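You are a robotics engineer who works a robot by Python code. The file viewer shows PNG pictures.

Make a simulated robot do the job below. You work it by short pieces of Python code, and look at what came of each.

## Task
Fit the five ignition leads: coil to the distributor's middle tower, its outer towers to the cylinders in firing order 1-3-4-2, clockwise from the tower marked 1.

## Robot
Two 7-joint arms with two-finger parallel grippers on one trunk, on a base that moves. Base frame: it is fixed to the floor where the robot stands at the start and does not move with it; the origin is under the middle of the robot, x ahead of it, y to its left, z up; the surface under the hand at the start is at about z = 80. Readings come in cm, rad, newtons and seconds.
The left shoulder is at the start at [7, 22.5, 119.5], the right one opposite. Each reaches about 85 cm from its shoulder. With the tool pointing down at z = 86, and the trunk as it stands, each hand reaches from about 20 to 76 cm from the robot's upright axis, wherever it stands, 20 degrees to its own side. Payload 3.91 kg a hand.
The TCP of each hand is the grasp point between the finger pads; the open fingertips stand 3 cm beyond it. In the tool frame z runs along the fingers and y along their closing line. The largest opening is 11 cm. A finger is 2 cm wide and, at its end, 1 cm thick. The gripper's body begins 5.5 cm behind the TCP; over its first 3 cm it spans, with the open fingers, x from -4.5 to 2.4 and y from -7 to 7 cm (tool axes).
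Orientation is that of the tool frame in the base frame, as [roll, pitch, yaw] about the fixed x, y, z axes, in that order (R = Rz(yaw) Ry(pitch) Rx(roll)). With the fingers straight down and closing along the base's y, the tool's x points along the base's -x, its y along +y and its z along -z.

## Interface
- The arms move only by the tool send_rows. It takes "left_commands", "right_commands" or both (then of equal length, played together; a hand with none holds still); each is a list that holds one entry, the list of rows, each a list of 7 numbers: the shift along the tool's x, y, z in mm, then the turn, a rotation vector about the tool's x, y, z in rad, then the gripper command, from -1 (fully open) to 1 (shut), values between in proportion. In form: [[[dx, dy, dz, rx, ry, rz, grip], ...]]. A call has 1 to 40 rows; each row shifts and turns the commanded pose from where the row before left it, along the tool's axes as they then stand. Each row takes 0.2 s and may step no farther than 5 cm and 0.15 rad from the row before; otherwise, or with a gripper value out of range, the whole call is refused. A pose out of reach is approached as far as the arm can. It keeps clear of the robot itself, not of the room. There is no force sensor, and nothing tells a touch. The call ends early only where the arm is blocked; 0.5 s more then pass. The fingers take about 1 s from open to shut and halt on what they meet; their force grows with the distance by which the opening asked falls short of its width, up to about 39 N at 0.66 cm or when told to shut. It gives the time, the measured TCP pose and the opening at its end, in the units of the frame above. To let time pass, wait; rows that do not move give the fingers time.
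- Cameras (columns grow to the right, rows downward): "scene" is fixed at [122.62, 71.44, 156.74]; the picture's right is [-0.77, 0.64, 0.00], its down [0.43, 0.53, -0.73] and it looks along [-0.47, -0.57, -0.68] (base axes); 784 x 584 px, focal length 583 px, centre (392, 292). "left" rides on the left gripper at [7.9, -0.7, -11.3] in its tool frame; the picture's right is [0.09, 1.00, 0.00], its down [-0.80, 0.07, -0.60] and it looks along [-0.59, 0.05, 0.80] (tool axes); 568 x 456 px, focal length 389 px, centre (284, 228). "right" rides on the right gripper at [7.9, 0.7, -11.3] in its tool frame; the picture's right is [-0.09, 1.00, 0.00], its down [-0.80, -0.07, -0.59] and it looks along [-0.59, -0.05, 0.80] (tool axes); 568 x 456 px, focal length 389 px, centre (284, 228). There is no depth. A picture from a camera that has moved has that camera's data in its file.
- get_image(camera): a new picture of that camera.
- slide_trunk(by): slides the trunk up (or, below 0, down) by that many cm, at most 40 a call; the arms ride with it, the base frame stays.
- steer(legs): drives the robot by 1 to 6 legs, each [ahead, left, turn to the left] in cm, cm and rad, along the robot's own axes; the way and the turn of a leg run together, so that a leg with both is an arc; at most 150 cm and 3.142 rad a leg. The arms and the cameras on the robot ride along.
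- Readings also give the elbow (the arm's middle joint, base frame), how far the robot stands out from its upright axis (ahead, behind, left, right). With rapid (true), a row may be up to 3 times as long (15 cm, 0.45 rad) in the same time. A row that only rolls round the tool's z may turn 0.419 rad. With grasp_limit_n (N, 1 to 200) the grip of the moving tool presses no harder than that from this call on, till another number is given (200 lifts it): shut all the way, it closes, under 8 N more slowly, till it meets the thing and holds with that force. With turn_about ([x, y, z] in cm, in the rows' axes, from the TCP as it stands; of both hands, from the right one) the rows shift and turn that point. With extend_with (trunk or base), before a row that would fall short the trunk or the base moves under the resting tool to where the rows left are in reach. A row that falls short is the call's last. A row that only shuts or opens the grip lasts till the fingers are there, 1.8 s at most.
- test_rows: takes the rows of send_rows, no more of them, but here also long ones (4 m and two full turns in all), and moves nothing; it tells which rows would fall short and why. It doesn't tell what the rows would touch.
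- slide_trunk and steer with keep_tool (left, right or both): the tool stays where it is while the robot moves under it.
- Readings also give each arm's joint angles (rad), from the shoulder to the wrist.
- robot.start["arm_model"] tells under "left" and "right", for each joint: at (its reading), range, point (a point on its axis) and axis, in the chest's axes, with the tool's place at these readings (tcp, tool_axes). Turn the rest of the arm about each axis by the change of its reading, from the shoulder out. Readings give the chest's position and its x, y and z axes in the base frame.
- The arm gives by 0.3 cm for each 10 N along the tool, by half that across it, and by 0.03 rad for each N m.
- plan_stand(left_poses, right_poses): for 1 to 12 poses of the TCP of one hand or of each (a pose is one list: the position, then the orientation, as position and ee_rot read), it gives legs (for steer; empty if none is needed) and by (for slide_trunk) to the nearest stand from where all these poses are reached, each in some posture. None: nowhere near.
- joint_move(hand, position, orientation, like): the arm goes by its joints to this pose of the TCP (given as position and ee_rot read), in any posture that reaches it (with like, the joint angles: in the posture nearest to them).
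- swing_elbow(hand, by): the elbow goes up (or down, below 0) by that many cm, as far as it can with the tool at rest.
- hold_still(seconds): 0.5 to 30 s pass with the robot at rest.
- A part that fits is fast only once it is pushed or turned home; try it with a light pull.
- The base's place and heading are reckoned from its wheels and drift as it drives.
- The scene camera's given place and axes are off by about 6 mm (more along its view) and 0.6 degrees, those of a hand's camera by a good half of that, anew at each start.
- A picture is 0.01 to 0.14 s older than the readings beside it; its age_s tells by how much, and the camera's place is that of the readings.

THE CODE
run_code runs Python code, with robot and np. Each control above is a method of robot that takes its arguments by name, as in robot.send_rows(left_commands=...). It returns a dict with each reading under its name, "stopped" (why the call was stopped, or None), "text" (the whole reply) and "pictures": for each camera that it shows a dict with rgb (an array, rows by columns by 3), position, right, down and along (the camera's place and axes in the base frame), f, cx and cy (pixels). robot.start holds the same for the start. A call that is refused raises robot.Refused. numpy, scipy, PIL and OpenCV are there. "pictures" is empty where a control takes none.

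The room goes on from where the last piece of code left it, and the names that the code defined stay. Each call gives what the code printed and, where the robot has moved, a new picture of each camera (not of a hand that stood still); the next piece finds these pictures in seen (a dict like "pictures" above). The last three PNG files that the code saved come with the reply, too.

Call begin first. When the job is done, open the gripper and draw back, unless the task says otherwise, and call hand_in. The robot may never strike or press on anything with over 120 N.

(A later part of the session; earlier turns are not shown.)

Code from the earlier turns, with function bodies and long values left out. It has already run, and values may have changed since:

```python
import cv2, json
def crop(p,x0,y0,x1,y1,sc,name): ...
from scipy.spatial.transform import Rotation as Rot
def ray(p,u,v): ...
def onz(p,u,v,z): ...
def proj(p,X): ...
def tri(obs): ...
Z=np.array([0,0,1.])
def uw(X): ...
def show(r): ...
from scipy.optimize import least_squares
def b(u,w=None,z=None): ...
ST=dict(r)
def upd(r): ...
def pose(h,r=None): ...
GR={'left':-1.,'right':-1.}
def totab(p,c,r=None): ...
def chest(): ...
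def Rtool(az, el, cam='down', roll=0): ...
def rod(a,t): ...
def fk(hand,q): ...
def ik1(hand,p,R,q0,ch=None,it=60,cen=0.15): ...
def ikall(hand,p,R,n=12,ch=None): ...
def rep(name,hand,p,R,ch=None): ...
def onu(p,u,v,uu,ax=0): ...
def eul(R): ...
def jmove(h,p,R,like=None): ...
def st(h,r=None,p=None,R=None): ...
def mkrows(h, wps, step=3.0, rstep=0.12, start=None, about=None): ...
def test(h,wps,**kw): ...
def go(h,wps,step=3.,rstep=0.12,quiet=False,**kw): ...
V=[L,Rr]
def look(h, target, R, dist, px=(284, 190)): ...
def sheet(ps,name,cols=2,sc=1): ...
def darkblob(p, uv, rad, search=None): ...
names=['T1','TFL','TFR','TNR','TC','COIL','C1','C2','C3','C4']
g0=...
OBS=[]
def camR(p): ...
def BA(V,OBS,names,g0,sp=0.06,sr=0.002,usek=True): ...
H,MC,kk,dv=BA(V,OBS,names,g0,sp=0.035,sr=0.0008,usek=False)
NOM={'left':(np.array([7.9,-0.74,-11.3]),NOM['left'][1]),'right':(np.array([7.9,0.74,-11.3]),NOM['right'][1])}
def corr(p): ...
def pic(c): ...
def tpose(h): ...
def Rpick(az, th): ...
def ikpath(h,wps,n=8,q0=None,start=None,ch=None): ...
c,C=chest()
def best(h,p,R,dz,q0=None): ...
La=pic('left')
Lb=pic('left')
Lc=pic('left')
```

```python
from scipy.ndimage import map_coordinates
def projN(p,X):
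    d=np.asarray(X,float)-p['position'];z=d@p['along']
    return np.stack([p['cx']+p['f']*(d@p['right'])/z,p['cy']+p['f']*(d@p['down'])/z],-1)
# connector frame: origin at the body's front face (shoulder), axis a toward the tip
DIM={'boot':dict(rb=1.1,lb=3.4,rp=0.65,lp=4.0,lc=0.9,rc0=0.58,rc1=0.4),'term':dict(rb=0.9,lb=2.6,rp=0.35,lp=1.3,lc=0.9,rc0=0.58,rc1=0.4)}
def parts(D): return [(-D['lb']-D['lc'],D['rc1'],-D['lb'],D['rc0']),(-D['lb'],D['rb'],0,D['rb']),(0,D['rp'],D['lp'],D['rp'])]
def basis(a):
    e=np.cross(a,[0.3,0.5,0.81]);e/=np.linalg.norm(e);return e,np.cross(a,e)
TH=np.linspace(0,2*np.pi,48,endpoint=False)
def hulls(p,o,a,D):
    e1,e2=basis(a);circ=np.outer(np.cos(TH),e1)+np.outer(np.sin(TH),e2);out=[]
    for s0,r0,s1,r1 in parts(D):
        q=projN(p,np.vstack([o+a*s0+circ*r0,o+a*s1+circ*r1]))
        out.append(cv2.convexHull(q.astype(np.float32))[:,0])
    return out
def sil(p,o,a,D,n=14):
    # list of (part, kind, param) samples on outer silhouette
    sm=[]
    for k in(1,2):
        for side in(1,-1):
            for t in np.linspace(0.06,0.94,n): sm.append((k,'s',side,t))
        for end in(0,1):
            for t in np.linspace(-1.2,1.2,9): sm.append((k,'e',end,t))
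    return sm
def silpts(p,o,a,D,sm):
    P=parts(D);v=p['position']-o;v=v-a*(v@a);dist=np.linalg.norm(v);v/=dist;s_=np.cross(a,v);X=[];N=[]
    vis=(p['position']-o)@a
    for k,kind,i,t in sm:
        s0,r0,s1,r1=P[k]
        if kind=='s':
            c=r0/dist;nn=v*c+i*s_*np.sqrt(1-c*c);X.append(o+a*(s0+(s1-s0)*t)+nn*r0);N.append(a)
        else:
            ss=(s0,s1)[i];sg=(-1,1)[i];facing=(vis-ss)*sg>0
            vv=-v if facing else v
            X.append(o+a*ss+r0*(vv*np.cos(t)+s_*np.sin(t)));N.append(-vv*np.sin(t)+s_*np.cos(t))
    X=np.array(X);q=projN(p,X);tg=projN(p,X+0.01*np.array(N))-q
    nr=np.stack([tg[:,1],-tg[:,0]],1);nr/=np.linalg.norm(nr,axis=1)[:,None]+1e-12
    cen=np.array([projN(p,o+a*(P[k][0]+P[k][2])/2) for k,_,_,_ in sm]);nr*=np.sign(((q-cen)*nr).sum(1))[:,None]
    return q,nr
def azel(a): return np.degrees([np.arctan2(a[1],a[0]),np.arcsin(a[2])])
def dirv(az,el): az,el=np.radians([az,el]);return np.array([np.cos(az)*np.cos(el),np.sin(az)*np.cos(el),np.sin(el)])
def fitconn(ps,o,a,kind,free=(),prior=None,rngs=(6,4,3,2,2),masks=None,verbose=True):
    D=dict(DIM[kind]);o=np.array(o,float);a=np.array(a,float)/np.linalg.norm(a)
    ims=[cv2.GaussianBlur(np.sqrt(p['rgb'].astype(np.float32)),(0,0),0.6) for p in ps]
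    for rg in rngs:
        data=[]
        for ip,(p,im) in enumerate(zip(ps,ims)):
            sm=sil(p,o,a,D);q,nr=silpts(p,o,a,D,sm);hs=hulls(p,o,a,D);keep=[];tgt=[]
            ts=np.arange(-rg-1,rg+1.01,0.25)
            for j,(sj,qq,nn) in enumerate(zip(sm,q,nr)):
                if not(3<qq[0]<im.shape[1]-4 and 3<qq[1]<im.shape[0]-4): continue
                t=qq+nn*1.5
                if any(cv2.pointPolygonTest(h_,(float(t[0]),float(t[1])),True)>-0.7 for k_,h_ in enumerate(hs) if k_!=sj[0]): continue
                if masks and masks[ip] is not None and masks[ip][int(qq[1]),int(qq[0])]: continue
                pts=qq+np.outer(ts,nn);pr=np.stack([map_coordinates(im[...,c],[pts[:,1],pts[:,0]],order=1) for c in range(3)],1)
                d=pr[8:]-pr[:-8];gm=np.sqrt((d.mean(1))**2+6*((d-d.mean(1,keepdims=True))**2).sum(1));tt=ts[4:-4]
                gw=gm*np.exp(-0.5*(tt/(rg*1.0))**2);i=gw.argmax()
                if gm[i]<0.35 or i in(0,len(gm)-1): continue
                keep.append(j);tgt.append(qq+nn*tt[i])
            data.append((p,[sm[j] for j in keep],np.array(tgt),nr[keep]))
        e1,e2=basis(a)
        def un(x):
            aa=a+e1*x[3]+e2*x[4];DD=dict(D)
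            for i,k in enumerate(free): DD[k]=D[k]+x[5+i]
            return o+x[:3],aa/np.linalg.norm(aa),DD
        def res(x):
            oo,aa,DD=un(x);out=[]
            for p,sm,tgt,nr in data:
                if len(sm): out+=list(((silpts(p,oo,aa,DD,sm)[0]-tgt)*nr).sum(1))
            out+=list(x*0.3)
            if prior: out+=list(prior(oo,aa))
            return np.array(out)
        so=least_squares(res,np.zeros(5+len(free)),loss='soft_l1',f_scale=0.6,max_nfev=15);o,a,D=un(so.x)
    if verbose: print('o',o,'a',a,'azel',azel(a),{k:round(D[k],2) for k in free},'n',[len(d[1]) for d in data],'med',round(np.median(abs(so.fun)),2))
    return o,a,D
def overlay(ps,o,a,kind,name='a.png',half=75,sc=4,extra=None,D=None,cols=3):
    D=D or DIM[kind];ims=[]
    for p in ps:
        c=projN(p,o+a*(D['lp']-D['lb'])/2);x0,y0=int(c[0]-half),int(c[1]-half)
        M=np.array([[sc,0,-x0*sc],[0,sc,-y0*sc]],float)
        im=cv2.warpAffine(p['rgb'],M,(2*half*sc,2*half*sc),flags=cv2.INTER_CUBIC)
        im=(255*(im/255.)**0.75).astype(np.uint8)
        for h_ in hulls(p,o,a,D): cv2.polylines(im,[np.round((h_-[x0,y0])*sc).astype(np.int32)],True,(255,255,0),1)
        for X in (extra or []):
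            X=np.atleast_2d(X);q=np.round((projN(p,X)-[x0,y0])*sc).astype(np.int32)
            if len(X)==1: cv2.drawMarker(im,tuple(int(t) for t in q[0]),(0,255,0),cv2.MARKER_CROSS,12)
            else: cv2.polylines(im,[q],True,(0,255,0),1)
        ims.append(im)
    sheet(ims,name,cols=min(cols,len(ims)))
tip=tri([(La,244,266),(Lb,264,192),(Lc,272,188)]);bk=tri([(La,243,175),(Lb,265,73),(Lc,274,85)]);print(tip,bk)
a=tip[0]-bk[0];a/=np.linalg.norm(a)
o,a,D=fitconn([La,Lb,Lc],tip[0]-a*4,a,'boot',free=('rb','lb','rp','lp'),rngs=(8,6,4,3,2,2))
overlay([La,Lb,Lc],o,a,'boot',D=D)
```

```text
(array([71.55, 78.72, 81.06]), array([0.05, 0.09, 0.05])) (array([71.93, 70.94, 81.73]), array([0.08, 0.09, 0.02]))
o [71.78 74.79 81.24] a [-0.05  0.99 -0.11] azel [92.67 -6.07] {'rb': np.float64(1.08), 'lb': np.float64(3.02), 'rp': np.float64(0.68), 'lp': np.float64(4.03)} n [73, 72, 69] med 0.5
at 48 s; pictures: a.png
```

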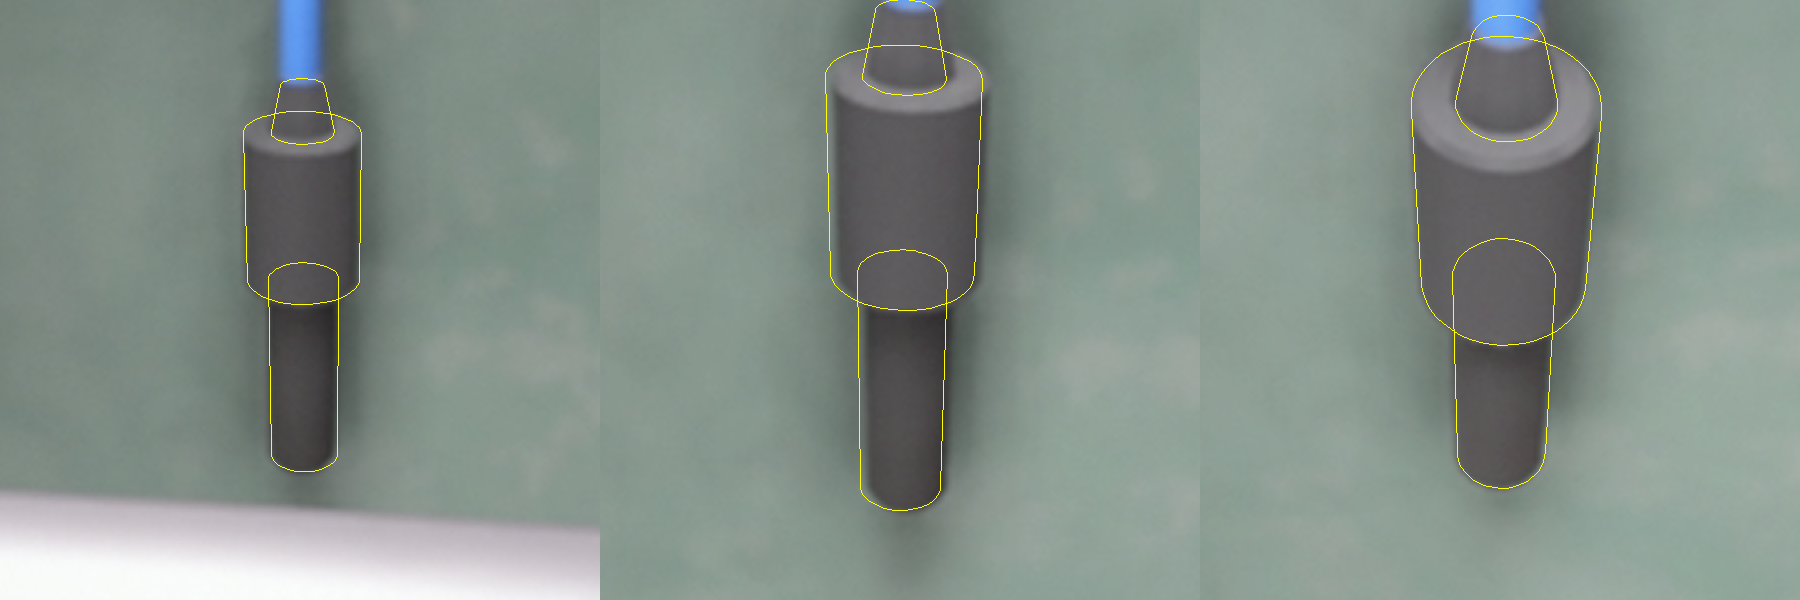

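```python
DIM['boot'].update(rb=1.08,lb=3.0,rp=0.68,lp=4.0)
Ab=(o,a)
ikpath('right',[([70,6,102],Rtool(70,65,'up')),([72,12,93],Rtool(90,70,'up')),([72,10,88],Rpick(-90,15))])
go('right',[([70,6,102],Rtool(70,65,'up')),([72,12,93],Rtool(90,70,'up'))]);Ra=pic('right')
go('right',[([70,9,90],Rtool(70,90,'up'))]);Rb=pic('right')
go('right',[([72.5,11,88],Rpick(-90,15))]);Rc=pic('right')
sheet([Ra,Rb,Rc],'a.png',cols=3)
```

```text
[ 70.   6. 102.] [ 1.86  0.98 -1.74  1.69 -1.23  0.37 -1.99] err 0.0 mar 0.24 elbow [ 41.22 -19.31 124.1 ]
   [72. 12. 93.] [ 1.78  0.66 -1.94  1.47 -1.08  0.43 -2.27] err 0.0 mar 0.27 elbow [ 47.86 -12.58 123.66]
   [72. 10. 88.] [ 1.82  0.23 -2.21  1.29 -1.3   0.25 -2.14] err 0.0 mar 0.16 elbow [ 52.47  -0.93 125.13]
right p=[72.03 12.12 93.08] open=10.98 q=[ 1.86  0.66 -2.06  1.51 -0.99  0.46 -2.21] t=51.7 err=[0.03 0.12 0.08] rot=[ 0.05 -0.14  0.08]
right p=[69.89  8.86 90.05] open=10.98 q=[ 1.87  0.54 -2.13  1.54 -1.18  0.27 -1.81] t=53.1 err=[-0.11 -0.14  0.05] rot=[-0.29  0.2  -0.04]
right p=[72.6  11.04 87.93] open=10.98 q=[ 1.84  0.2  -2.26  1.28 -1.26  0.29 -2.11] t=54.5 err=[ 0.1   0.04 -0.07] rot=[ 0.16  0.03 -0.11]
at 55 s; pictures: scene, right, a.png
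```

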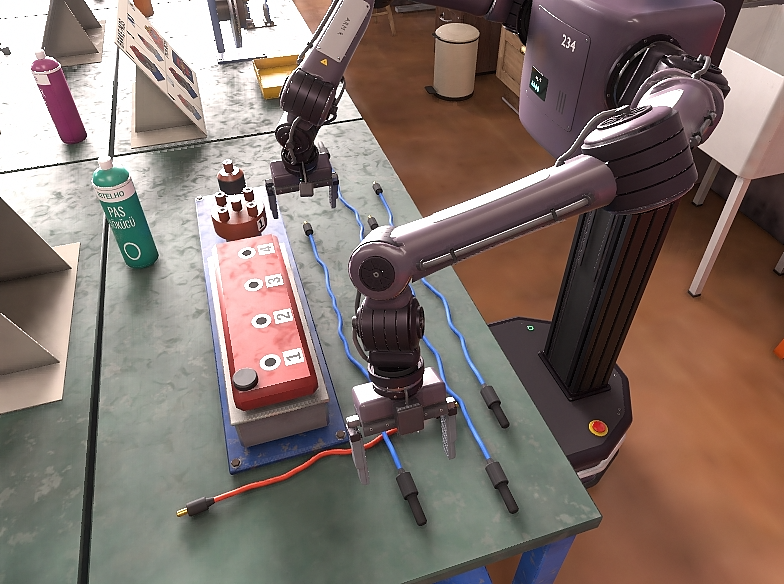

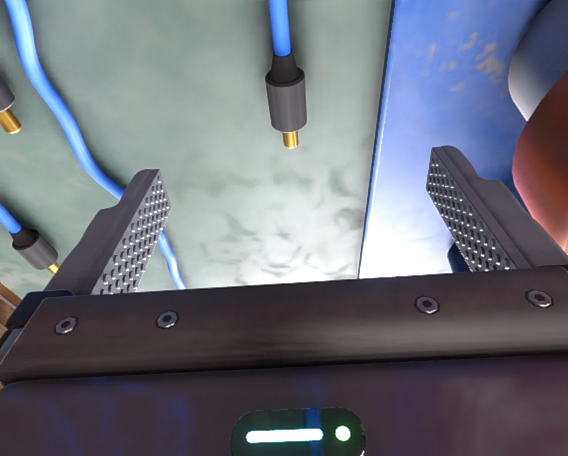

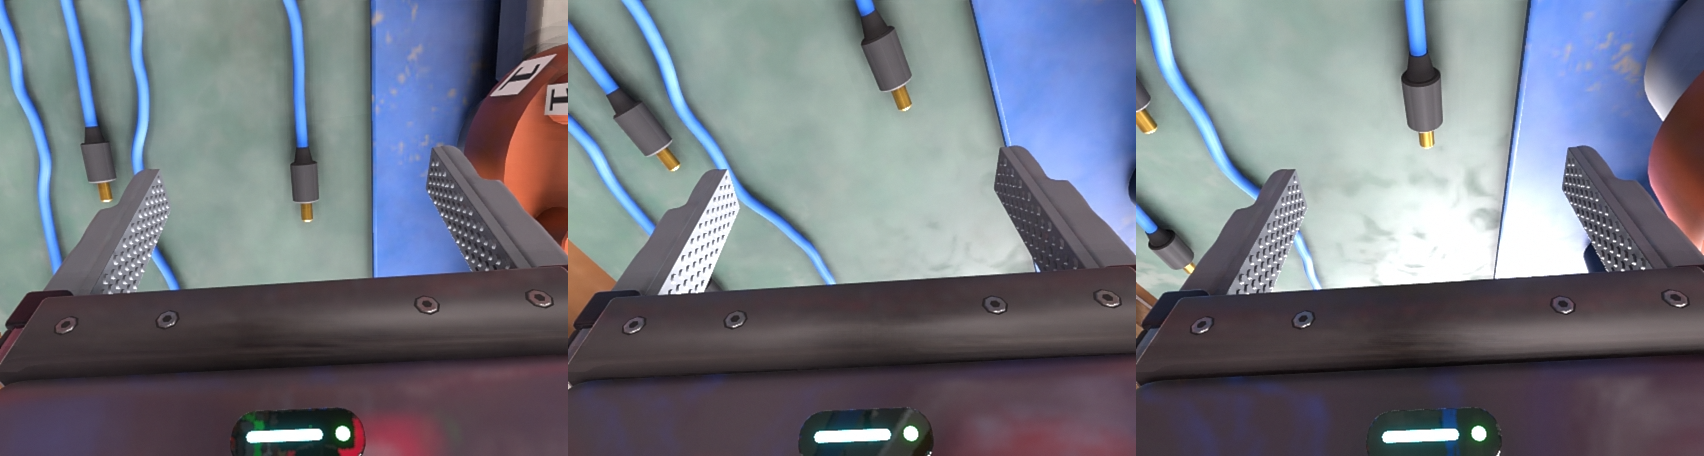

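```python
def gcmd(w): return float(np.clip(1-2*w/11.0,-1,1))
def grip(h,w,n=2,**kw):
    g=1. if w<=0 else gcmd(w);GR[h]=g
    r=upd(robot.send_rows(**{h+'_commands':[[[0,0,0,0,0,0,g]]*n]},**kw));st(h,r);return r
grip('right',4.5);grip('left',4.5)
tip=tri([(Ra,307,219),(Rb,337,107),(Rc,291,145)]);bk=tri([(Ra,303,149),(Rb,301,13),(Rc,283,56)]);print(tip,bk)
a=tip[0]-bk[0];a/=np.linalg.norm(a)
o,a,D=fitconn([Ra,Rb,Rc],tip[0]-a*1.3,a,'term',free=('rb','lb','rp','lp'),rngs=(6,4,3,2,2))
overlay([Ra,Rb,Rc],o,a,'term',D=D,half=60,sc=5)
```

```text
right p=[72.58 10.93 87.76] open=4.48 q=[ 1.84  0.2  -2.25  1.29 -1.26  0.29 -2.11] t=56.5
left p=[71.45 71.94 88.  ] open=4.57 q=[ 1.89  0.75 -2.37  1.28 -1.23  0.07 -2.64] t=58.7
(array([72.5 ,  8.65, 81.08]), array([0.07, 0.1 , 0.03])) (array([72.53, 13.43, 81.02]), array([0.11, 0.12, 0.02]))
o [72.5  10.11 80.94] a [-0.   -1.   -0.03] azel [-90.22  -1.71] {'rb': np.float64(0.89), 'lb': np.float64(2.38), 'rp': np.float64(0.37), 'lp': np.float64(1.4)} n [71, 68, 61] med 0.52
at 59 s; pictures: scene, right, left, a.png
```

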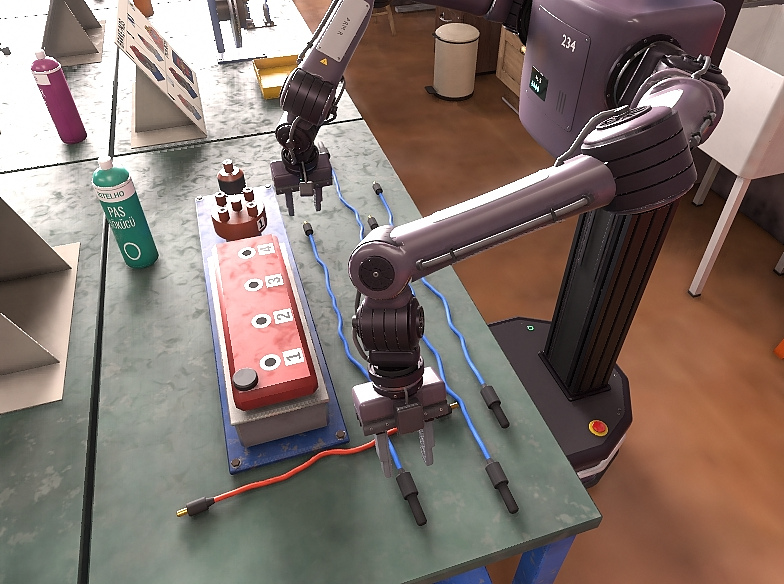

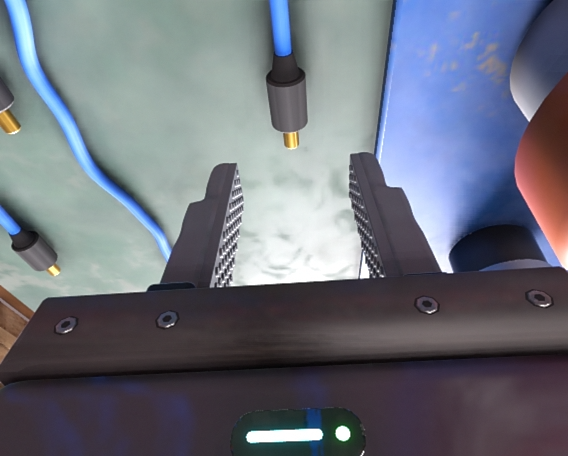

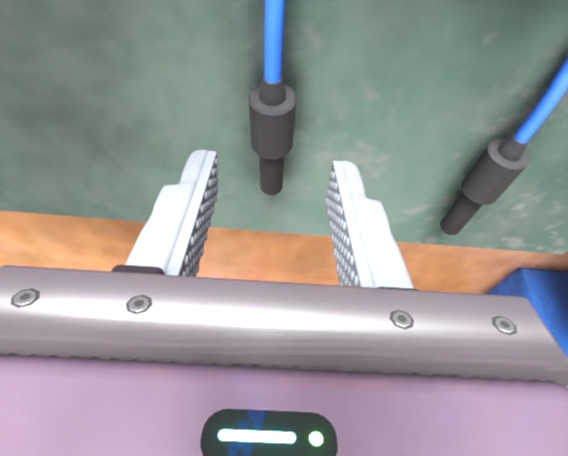

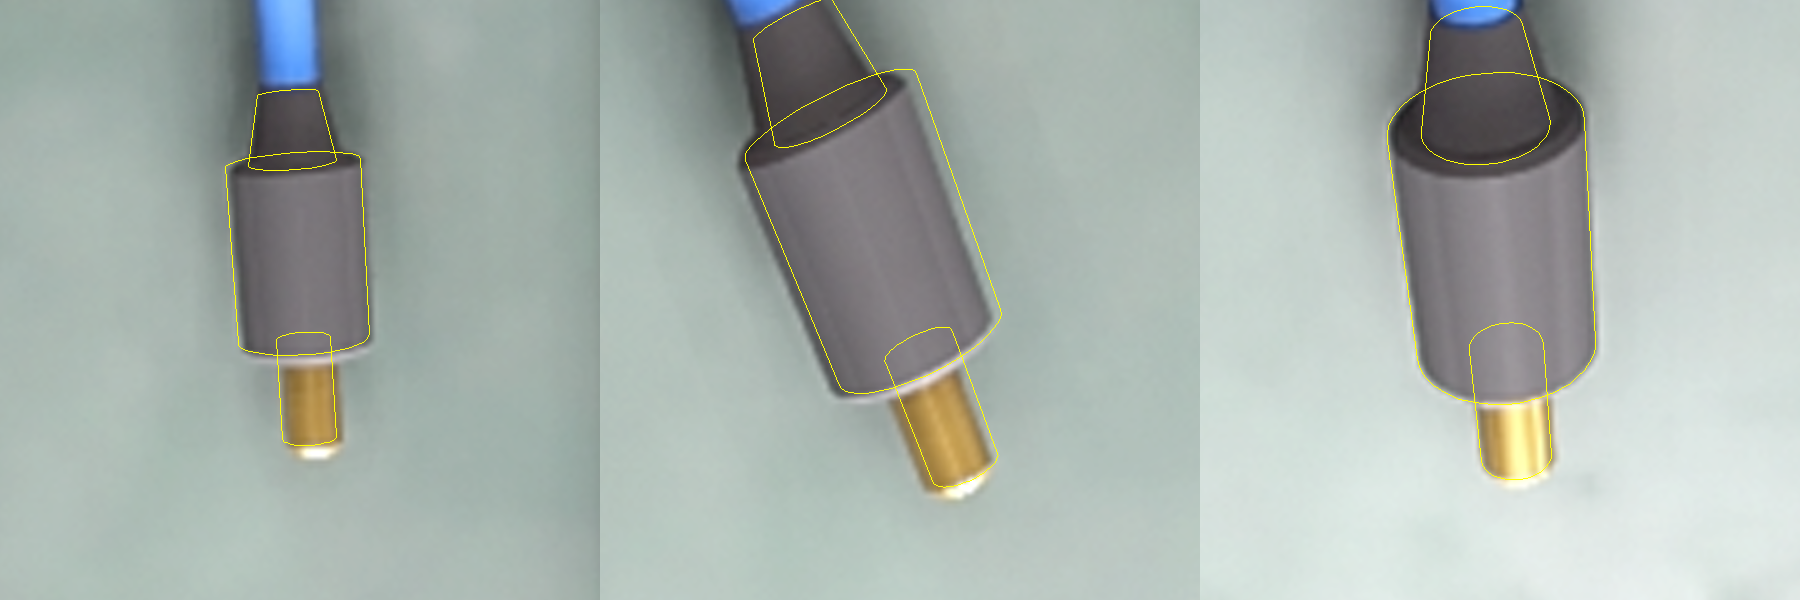

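```python
DIM['term'].update(rb=0.89,lb=2.45,rp=0.36,lp=1.5,lc=1.0,rc0=0.65,rc1=0.42)
At=(o,a)
ims=[]
for h in('left','right'):
    p=pic(h);pp,RR=p['tool'];w=ST[h+'_opening']/2;sc=4;x0,y0=160,130
    im=cv2.warpAffine(p['rgb'],np.array([[sc,0,-x0*sc],[0,sc,-y0*sc]],float),(1000,700),flags=cv2.INTER_CUBIC)
    for sg in(1,-1):
        for X in ([[1,sg*w,-3],[1,sg*w,3],[-1,sg*w,3],[-1,sg*w,-3]],[[1,sg*(w+1),1],[1,sg*(w+1),3],[1,sg*w,3]]):
            q=np.round((projN(p,np.array(X)@RR.T+pp)-[x0,y0])*sc).astype(np.int32);cv2.polylines(im,[q],False,(255,255,0),1)
    ims.append(im);print(pp,pose(h)[0])
sheet(ims,'a.png')
```

```text
[71.55 71.93 87.94] [71.45 71.94 88.  ]
[72.65 10.81 88.01] [72.58 10.92 87.75]
at 59 s; pictures: a.png
```

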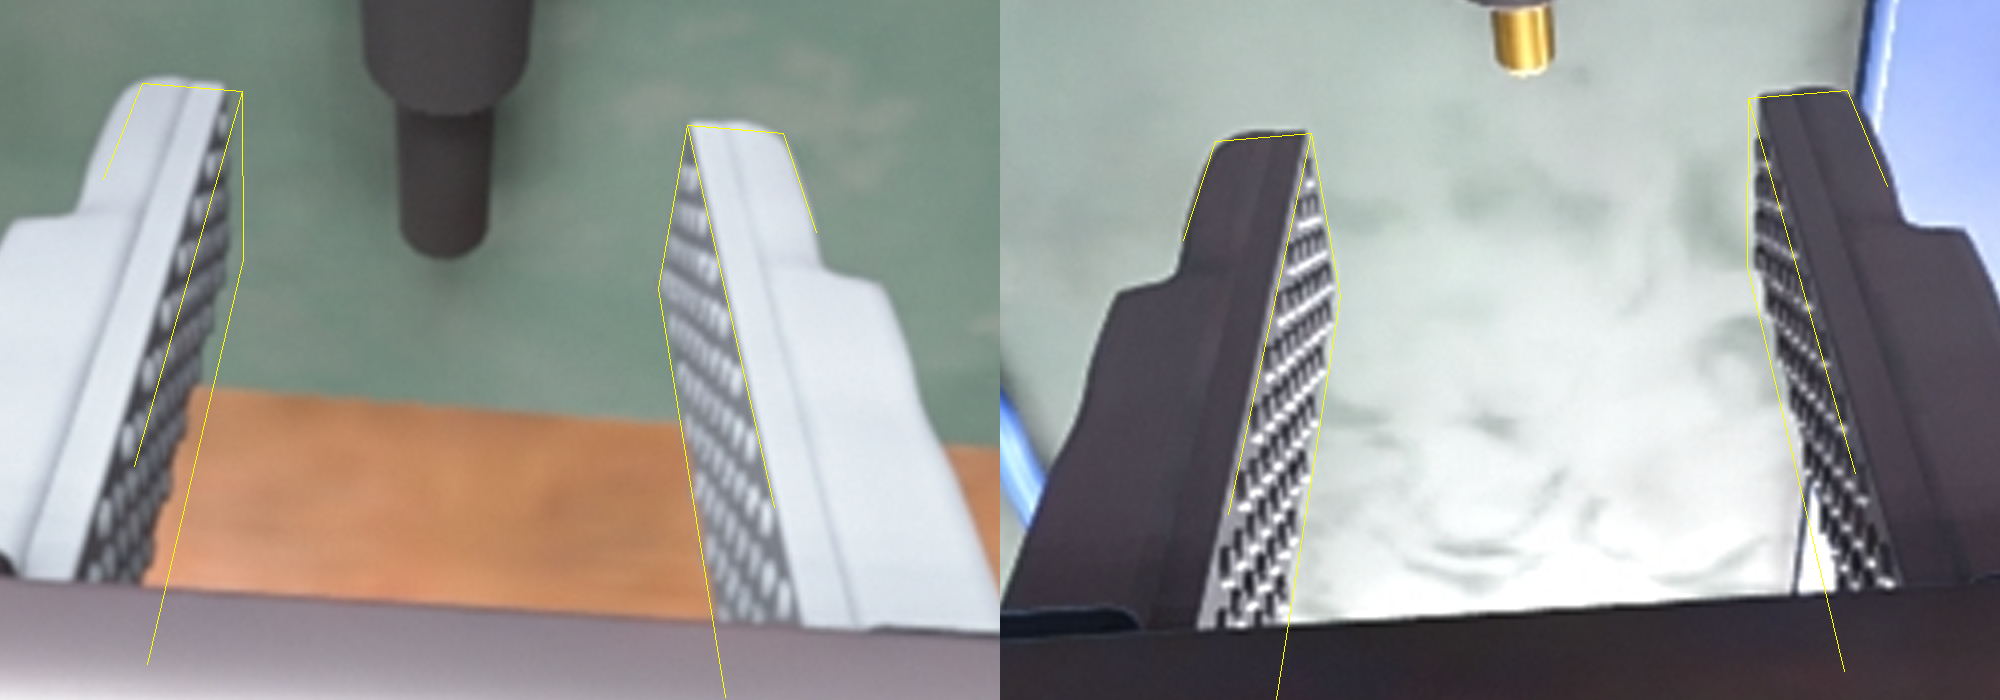

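```python
def go(h,wps,step=3.,rstep=0.12,quiet=False,**kw):
    rows,g=mkrows(h,wps,step,rstep,start=tpose(h))
    for i in range(0,len(rows),40):
        r=upd(robot.send_rows(**{h+'_commands':[rows[i:i+40]]},**kw))
        if r.get('stopped'): print(r['text'][:600]);break
    GR[h]=g
    if not quiet or r.get('stopped'): st2(h,r,wps[-1][0],wps[-1][1])
    return r
def st2(h,r,p,R):
    pp,RR=tpose(h)
    print(f"{h} p={pp} open={ST[h+'_opening']} q={np.array(ST[h+'_joint angles'])} t={ST['time_s']} err={pp-np.array(p)} rot={np.degrees(Rot.from_matrix(RR@R.T).as_rotvec())}"+(' STOPPED '+str(r['stopped']) if r.get('stopped') else ''))
def go2(wl,wr,n):
    # both hands, each waypoint pair in n rows
    out={}
    for h,wps in(('left',wl),('right',wr)):
        p0,R0=tpose(h);ww=[]
        for wp,k in zip(wps,n):
            p1,R1=np.array(wp[0],float),wp[1];rv=Rot.from_matrix(R0.T@R1).as_rotvec()
            for i in range(1,k+1): ww.append((p0+(p1-p0)*i/k,R0@Rot.from_rotvec(rv*i/k).as_matrix()))
            p0,R0=p1,R1
        out[h]=mkrows(h,ww,step=99,rstep=9,start=tpose(h))[0]
    for i in range(0,len(out['left']),40):
        r=upd(robot.send_rows(left_commands=[out['left'][i:i+40]],right_commands=[out['right'][i:i+40]]))
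        if r.get('stopped'): print(r['text'][:600]);break
    st2('left',r,*wl[-1][:2]);st2('right',r,*wr[-1][:2]);return r
ZT=80.1
def pickpose(o,a,kind,th=20,gap=0.08,zt=None):
    az,el=azel(a);lean=th+el;R=Rpick(az,lean)
    c=o-a*(1.35 if kind=='term' else 1.6)
    ztip=(ZT if zt is None else zt)+gap+abs(np.sin(np.radians(lean)))*1.0
    d=min((c[2]-ztip)/np.cos(np.radians(lean)),1.3)
    return c+R[:,2]*(d-3.0),R
pl,Rl=pickpose(*Ab,'boot');pr,Rr_=pickpose(*At,'term');print(pl,pr)
go('left',[(pl+Z*2.5,Rl)]);go('left',[(pl,Rl)],step=0.7)
go('right',[(pr+Z*2.5,Rr_)]);go('right',[(pr,Rr_)],step=0.7)
Lp=pic('left');Rp=pic('right')
overlay([Lp],*Ab,'boot','a.png',half=100);overlay([Rp],*At,'term','b.png',half=100)
```

```text
[71.88 72.73 83.33] [72.51 12.24 83.34]
left p=[71.84 72.8  85.77] open=4.57 q=[ 1.83  0.77 -2.35  1.2  -1.17  0.15 -2.68] t=59.4 err=[-0.04  0.07 -0.06] rot=[ 0.28 -0.13 -0.24]
left p=[71.94 72.74 83.44] open=4.57 q=[ 1.73  0.76 -2.3   1.13 -1.15  0.14 -2.69] t=60.7 err=[0.06 0.02 0.1 ] rot=[-0.23  0.13  0.38]
right p=[72.4  12.29 85.88] open=4.48 q=[ 1.77  0.1  -2.28  1.2  -1.28  0.28 -2.08] t=61.8 err=[-0.11  0.05  0.03] rot=[-0.33 -0.01  0.12]
right p=[72.7  12.31 83.29] open=4.48 q=[ 1.72  0.08 -2.3   1.16 -1.24  0.26 -2.08] t=63.1 err=[ 0.19  0.07 -0.05] rot=[ 0.15 -0.14  0.03]
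at 63 s; pictures: scene, right, left, a.png, b.png
```

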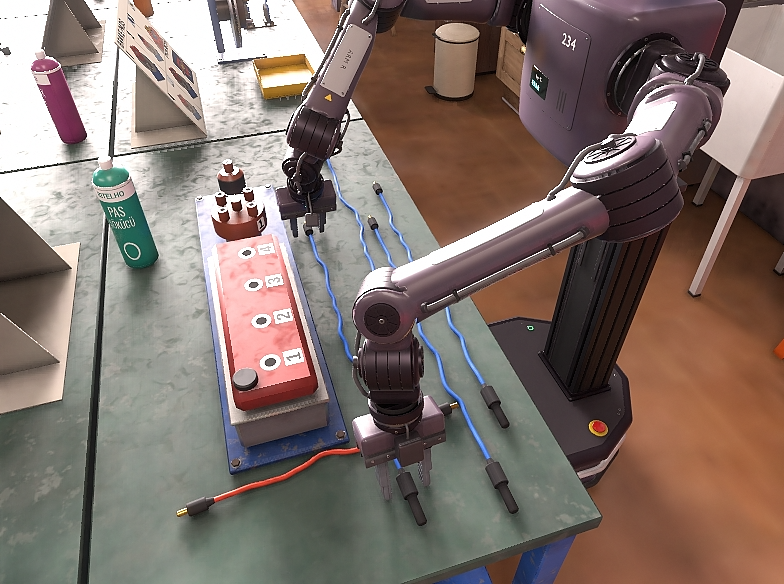

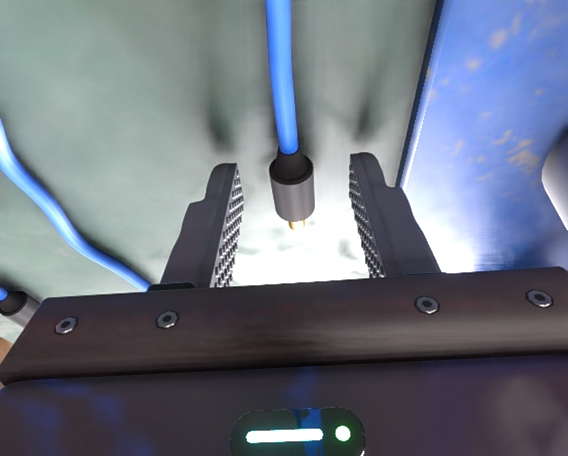

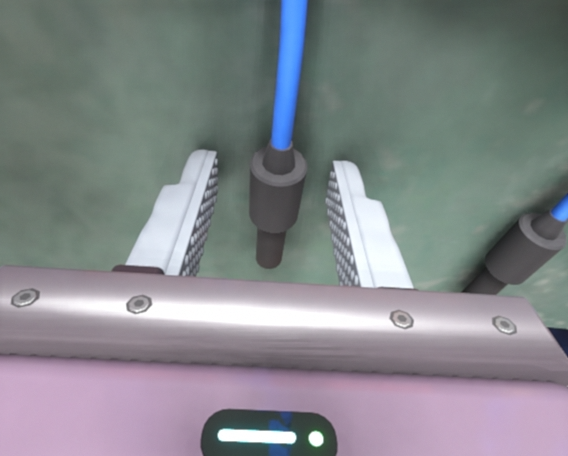

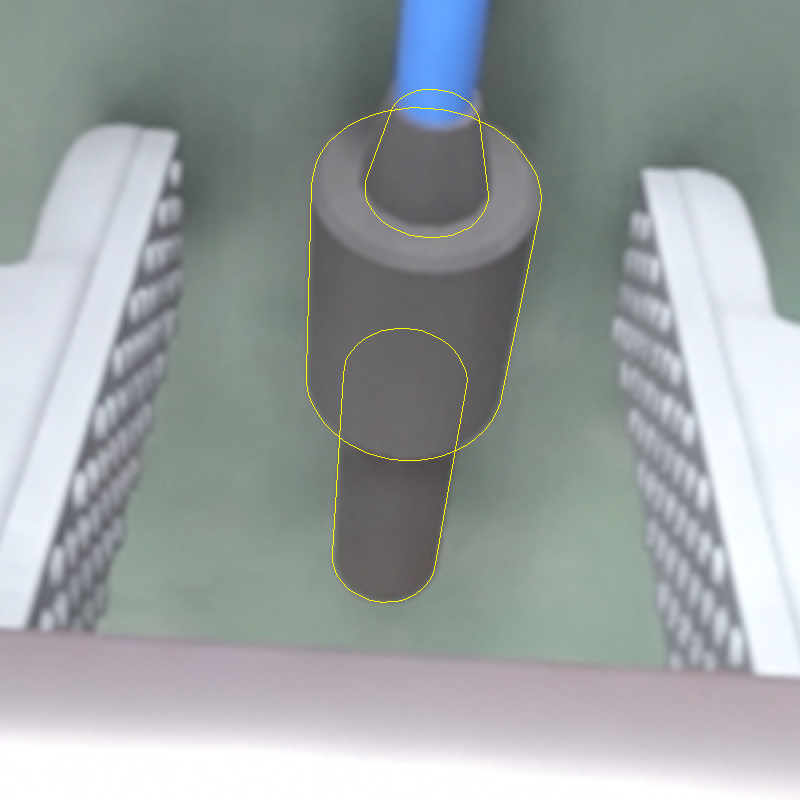

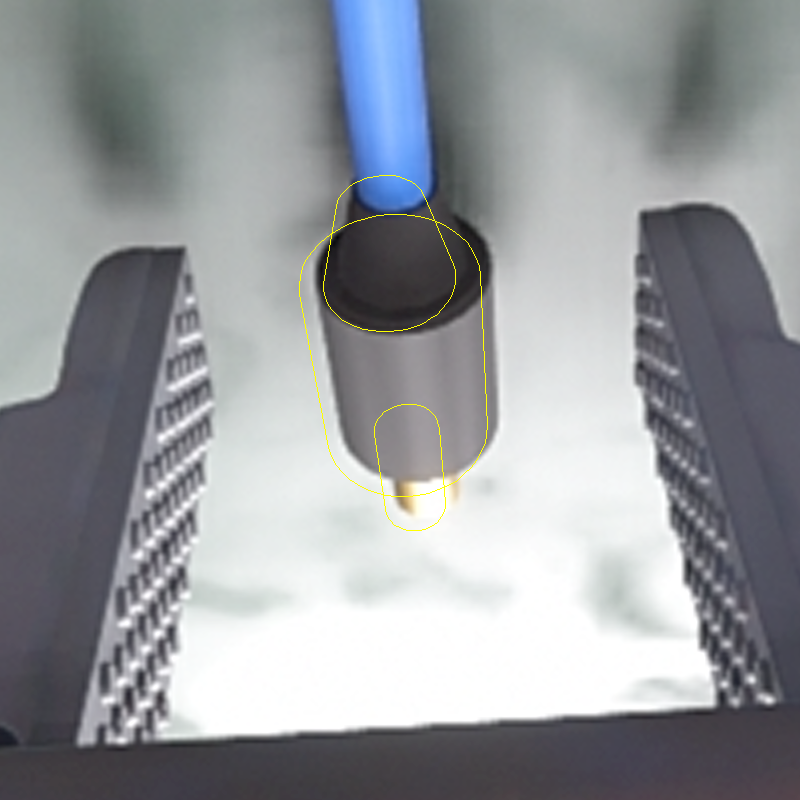

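```python
grip('left',0);grip('right',0)
Lg=pic('left');Rg=pic('right')
go2([(pl+Z*4,Rl)],[(pr+Z*4,Rr_)],[5])
Lq=pic('left');Rq=pic('right')
def intool(p,o,a): pp,RR=p['tool'];return RR.T@(o-pp),RR.T@a
def fromtool(p,ot,at): pp,RR=p['tool'];return RR@ot+pp,RR@at
print(intool(Lp,*Ab),intool(Rp,*At))
overlay([Lq],*fromtool(Lq,*intool(Lp,*Ab)),'boot','a.png',half=100);overlay([Rq],*fromtool(Rq,*intool(Rp,*At)),'term','b.png',half=100)
```

```text
left p=[71.96 72.61 83.34] open=1.89 q=[ 1.73  0.76 -2.3   1.13 -1.15  0.14 -2.69] t=64.6
right p=[72.46 12.37 83.33] open=1.55 q=[ 1.72  0.08 -2.3   1.16 -1.25  0.26 -2.08] t=65.8
left p=[71.74 72.54 87.44] open=1.89 q=[ 1.83  0.8  -2.29  1.21 -1.23  0.13 -2.71] t=68.0 err=[-0.14 -0.19  0.11] rot=[-0.4  -0.17 -0.23]
right p=[72.54 12.05 87.41] open=1.55 q=[ 1.8   0.11 -2.27  1.22 -1.3   0.29 -2.09] t=68.0 err=[ 0.03 -0.18  0.07] rot=[0.   0.05 0.08]
(array([-1.48,  0.05,  2.62]), array([-0.94, -0.01,  0.34])) (array([-1.36, -0.2 ,  2.92]), array([-0.94, -0.  ,  0.34]))
at 68 s; pictures: scene, right, left, a.png, b.png
```

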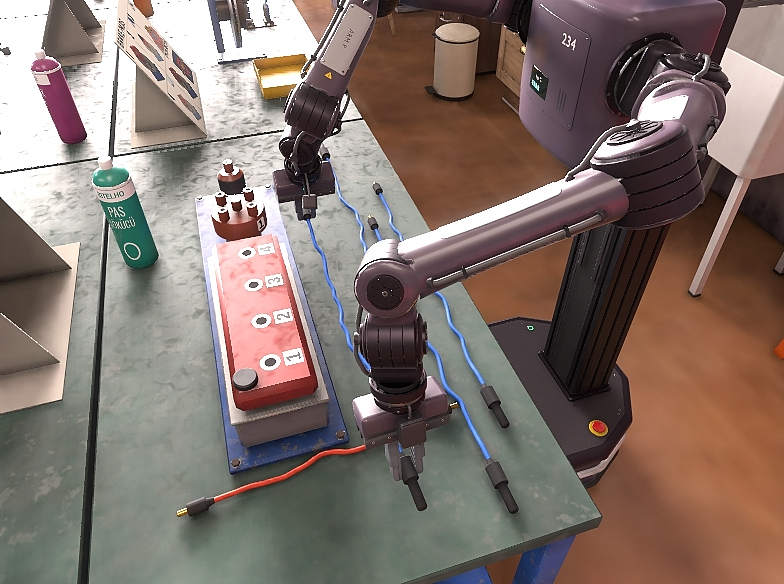

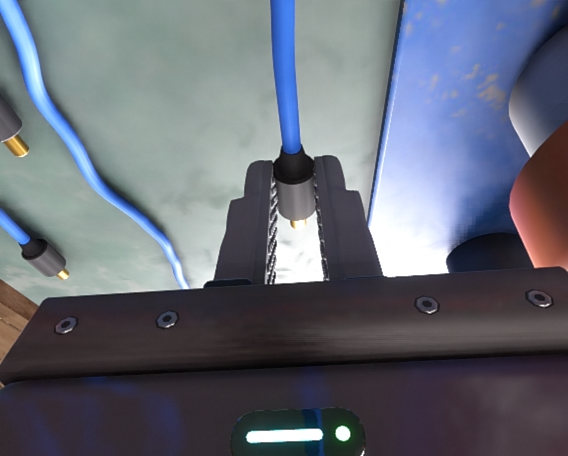

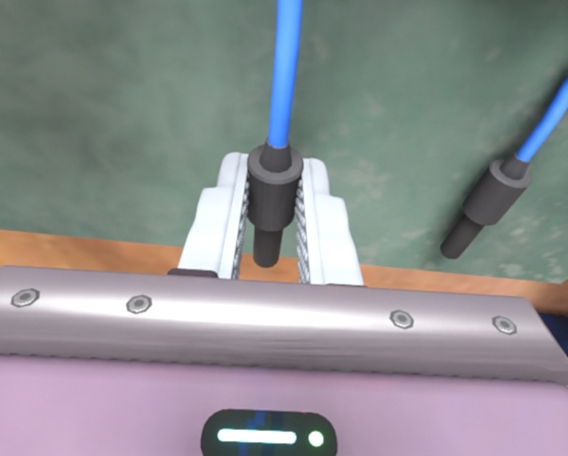

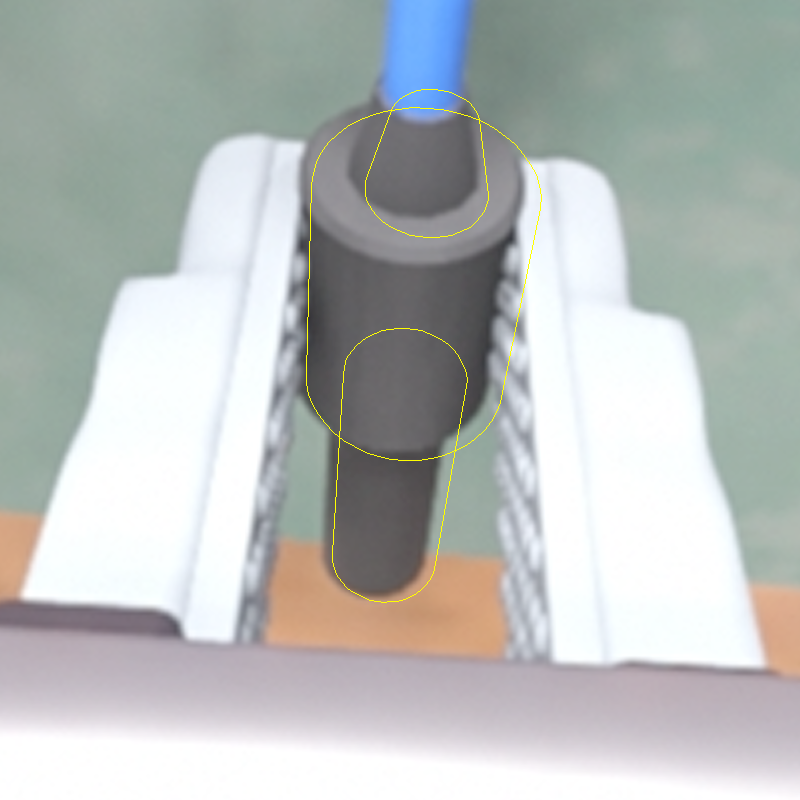

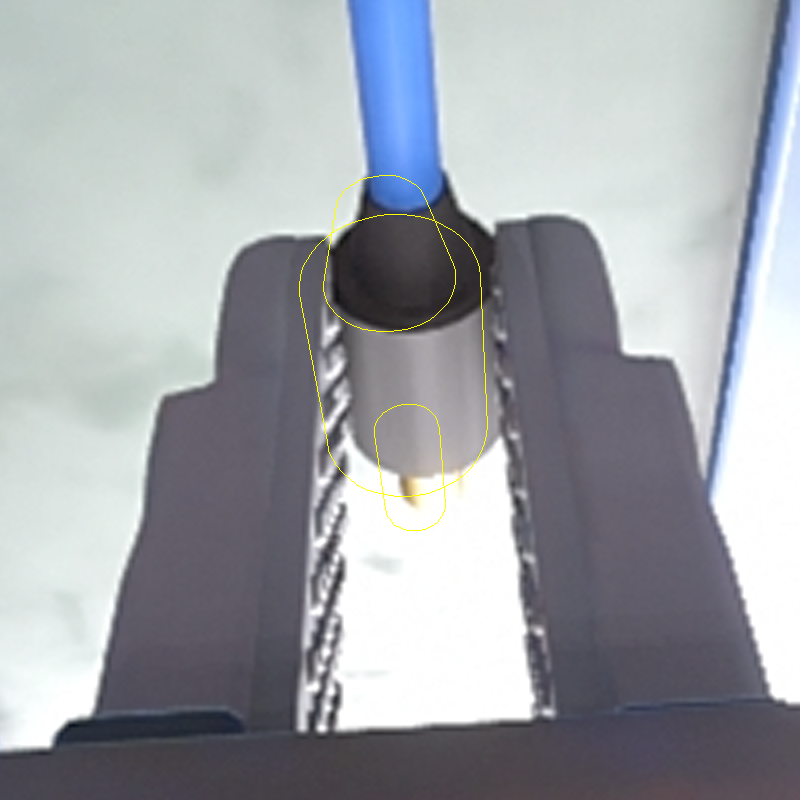

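```python
d=np.array([-0.8,-23,0])
go2([(pl+Z*5.5,Rl),(pl+Z*5.5+d,Rl),(pl+d+Z*0.15,Rl)],[(pr+Z*5.5,Rr_),(pr+Z*5.5+d,Rr_),(pr+d+Z*0.15,Rr_)],[2,14,8])
grip('left',4.5);grip('right',4.5)
go2([(pl+Z*8+d,Rl)],[(pr+Z*8+d,Rr_)],[5])
```

```text
left p=[71.14 49.66 83.38] open=1.89 q=[ 1.72  0.38 -2.21  1.33 -1.25  0.13 -2.16] t=73.1 err=[ 0.06 -0.07 -0.1 ] rot=[0.64 0.08 0.17]
right p=[ 71.56 -10.95  83.47] open=1.55 q=[ 1.76  0.64 -2.32  1.3  -1.19  0.05 -2.48] t=73.1 err=[-0.15 -0.19 -0.02] rot=[-0.07 -0.21 -0.29]
left p=[71.18 49.8  83.19] open=4.51 q=[ 1.72  0.39 -2.21  1.33 -1.24  0.13 -2.17] t=75.1
right p=[ 71.57 -10.65  83.38] open=4.53 q=[ 1.76  0.64 -2.32  1.3  -1.19  0.05 -2.48] t=76.6
left p=[70.81 49.76 91.44] open=4.51 q=[ 1.91  0.43 -2.2   1.45 -1.34  0.22 -2.15] t=78.1 err=[-0.27  0.03  0.11] rot=[ 0.21 -0.1   0.22]
right p=[ 71.6  -10.86  91.41] open=4.53 q=[ 1.93  0.68 -2.29  1.37 -1.34  0.11 -2.52] t=78.1 err=[-0.11 -0.09  0.07] rot=[ 0.21  0.17 -0.1 ]
at 78 s; pictures: scene, right, left
```

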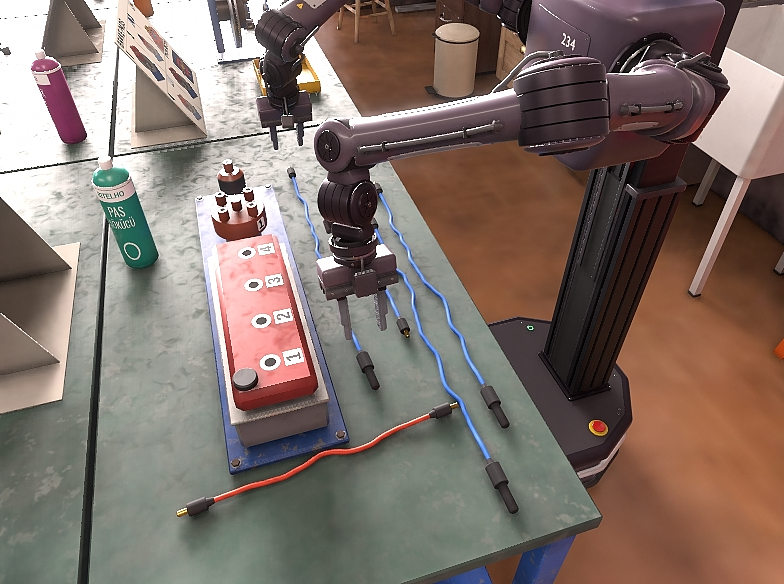

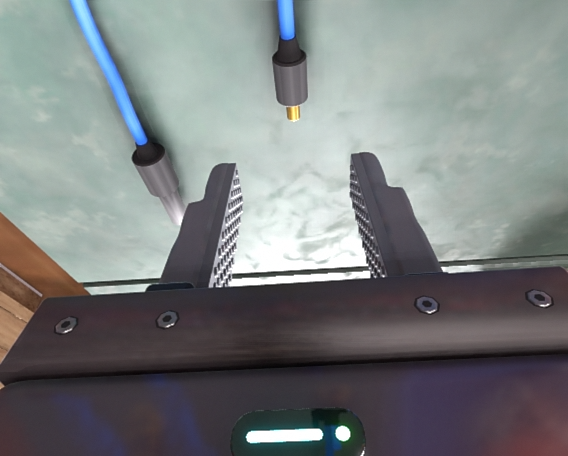

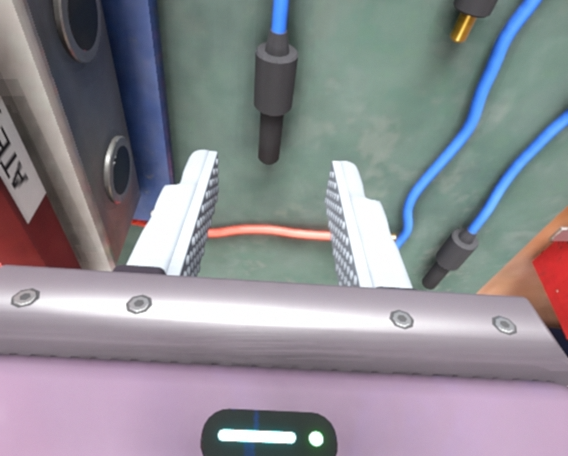

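```python
def guess(p,tip,back,kind):
    D=DIM[kind];t=onz(p,*tip,ZT+D['rb']);k=onz(p,*back,ZT+D['rb']);a=(t-k)/np.linalg.norm(t-k);return t-a*D['lp'],a
def ontable(kind,w=4): return lambda o,a:[(o[2]-ZT-DIM[kind]['rb'])*w*5,(a[2]+0.02)*w*5]
o,a=guess(La,(428,69),(357,70),'term');print(o,azel(a))
ikpath('left',[([64,62,93],Rpick(180,0)),([64,62,88],Rpick(180,20)),([64,62,83.3],Rpick(180,20))])
go('left',[([64,62,93],Rpick(180,0))]);L1=pic('left')
go('left',[([63.5,62.2,87],Rpick(180,15))]);L2=pic('left')
o,a,D=fitconn([L1,L2],o,a,'term',prior=ontable('term'),rngs=(8,6,4,3,2))
overlay([L1,L2],o,a,'term',half=60,sc=5)
```

```text
[61.27 62.93 80.99] [-174.36    0.  ]
   [64. 62. 93.] [ 1.93  1.07 -2.05  1.71 -1.38  0.15 -0.96] err 0.0 mar 0.08 elbow [ 38.91  75.01 124.36]
   [64. 62. 88.] [ 1.82  0.71 -2.27  1.29 -1.43  0.5  -1.11] err 0.0 mar 0.04 elbow [ 46.85  68.02 124.21]
   [64.  62.  83.3] [ 1.68  0.7  -2.21  1.22 -1.38  0.44 -1.12] err 0.0 mar 0.05 elbow [ 47.55  67.65 121.  ]
left p=[64.24 61.88 92.84] open=4.51 q=[ 1.98  1.07 -2.11  1.73 -1.36  0.16 -0.94] t=81.2 err=[ 0.24 -0.12 -0.16] rot=[-0.24 -0.35 -0.05]
left p=[63.47 62.29 87.06] open=4.51 q=[ 1.81  0.84 -2.19  1.43 -1.39  0.35 -1.05] t=82.2 err=[-0.03  0.09  0.06] rot=[-0.    0.31 -0.31]
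o [61.51 63.03 81.  ] a [-0.99 -0.1  -0.07] azel [-174.13   -3.81] {} n [61, 58] med 0.57
at 82 s; pictures: scene, left, a.png
```

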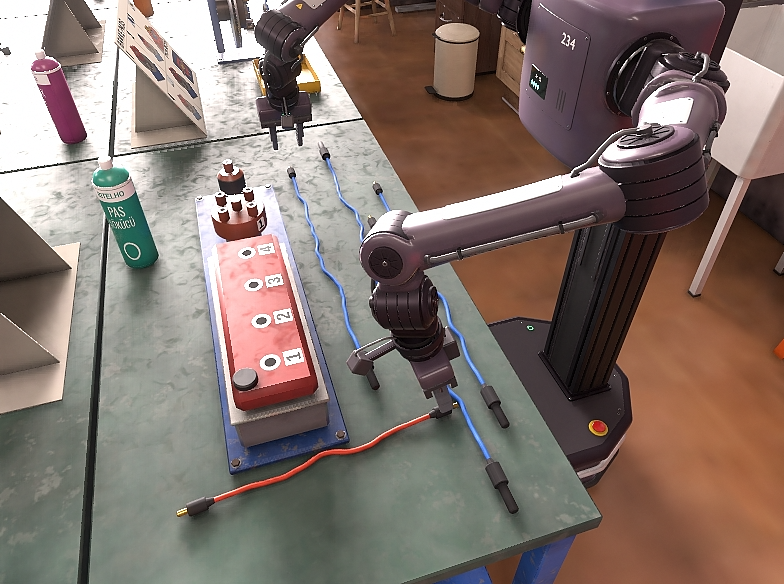

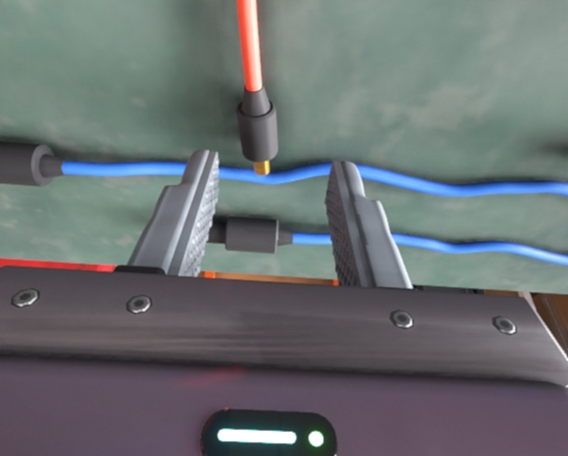

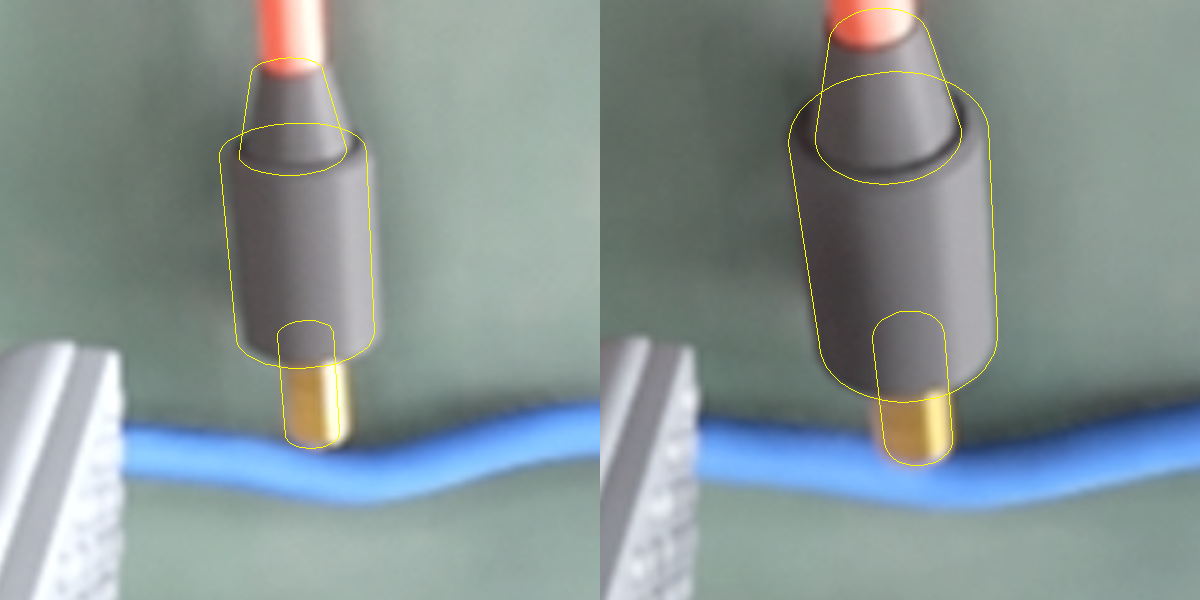

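```python
DIM['term'].update(rb=0.88,lb=2.4,rp=0.36,lp=1.45)
a=dirv(-174.1,-2);o=np.array([61.55,63.03,80.98])
p,R=pickpose(o,a,'term');print(p)
go('left',[(p+Z*2,R)]);go('left',[(p,R)],step=0.7)
Lp=pic('left');o2,a2,_=fitconn([Lp],o,a,'term',prior=ontable('term',10),rngs=(5,3,2));print(intool(Lp,o2,a2))
grip('left',0)
go('left',[(p+Z*5,R)],step=1)
Lq=pic('left');ot,at=intool(Lp,o2,a2);ot[1]=-0.08
overlay([Lq],*fromtool(Lq,ot,at),'term','a.png',half=75,sc=5)
INH={'left':(ot,at,'term')}
```

```text
[63.64 63.25 83.34]
left p=[63.7  63.34 85.42] open=4.51 q=[ 1.75  0.8  -2.2   1.32 -1.39  0.41 -1.03] t=83.0 err=[0.06 0.1  0.08] rot=[ 0.18  0.12 -0.07]
left p=[63.53 63.21 83.23] open=4.51 q=[ 1.7   0.8  -2.19  1.29 -1.34  0.4  -1.01] t=84.1 err=[-0.11 -0.03 -0.11] rot=[-0.   -0.18  0.42]
o [61.44 63.09 80.98] a [-0.99 -0.13 -0.03] azel [-172.79   -1.75] {} n [53] med 0.25
(array([-1.29, -0.11,  2.78]), array([-0.94,  0.02,  0.33]))
left p=[63.56 63.29 83.21] open=1.55 q=[ 1.7   0.8  -2.19  1.29 -1.34  0.4  -1.02] t=85.2
left p=[63.76 63.32 88.3 ] open=1.55 q=[ 1.86  0.81 -2.26  1.36 -1.41  0.47 -1.02] t=87.0 err=[ 0.12  0.07 -0.05] rot=[-0.05 -0.1  -0.12]
at 87 s; pictures: scene, left, a.png
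```

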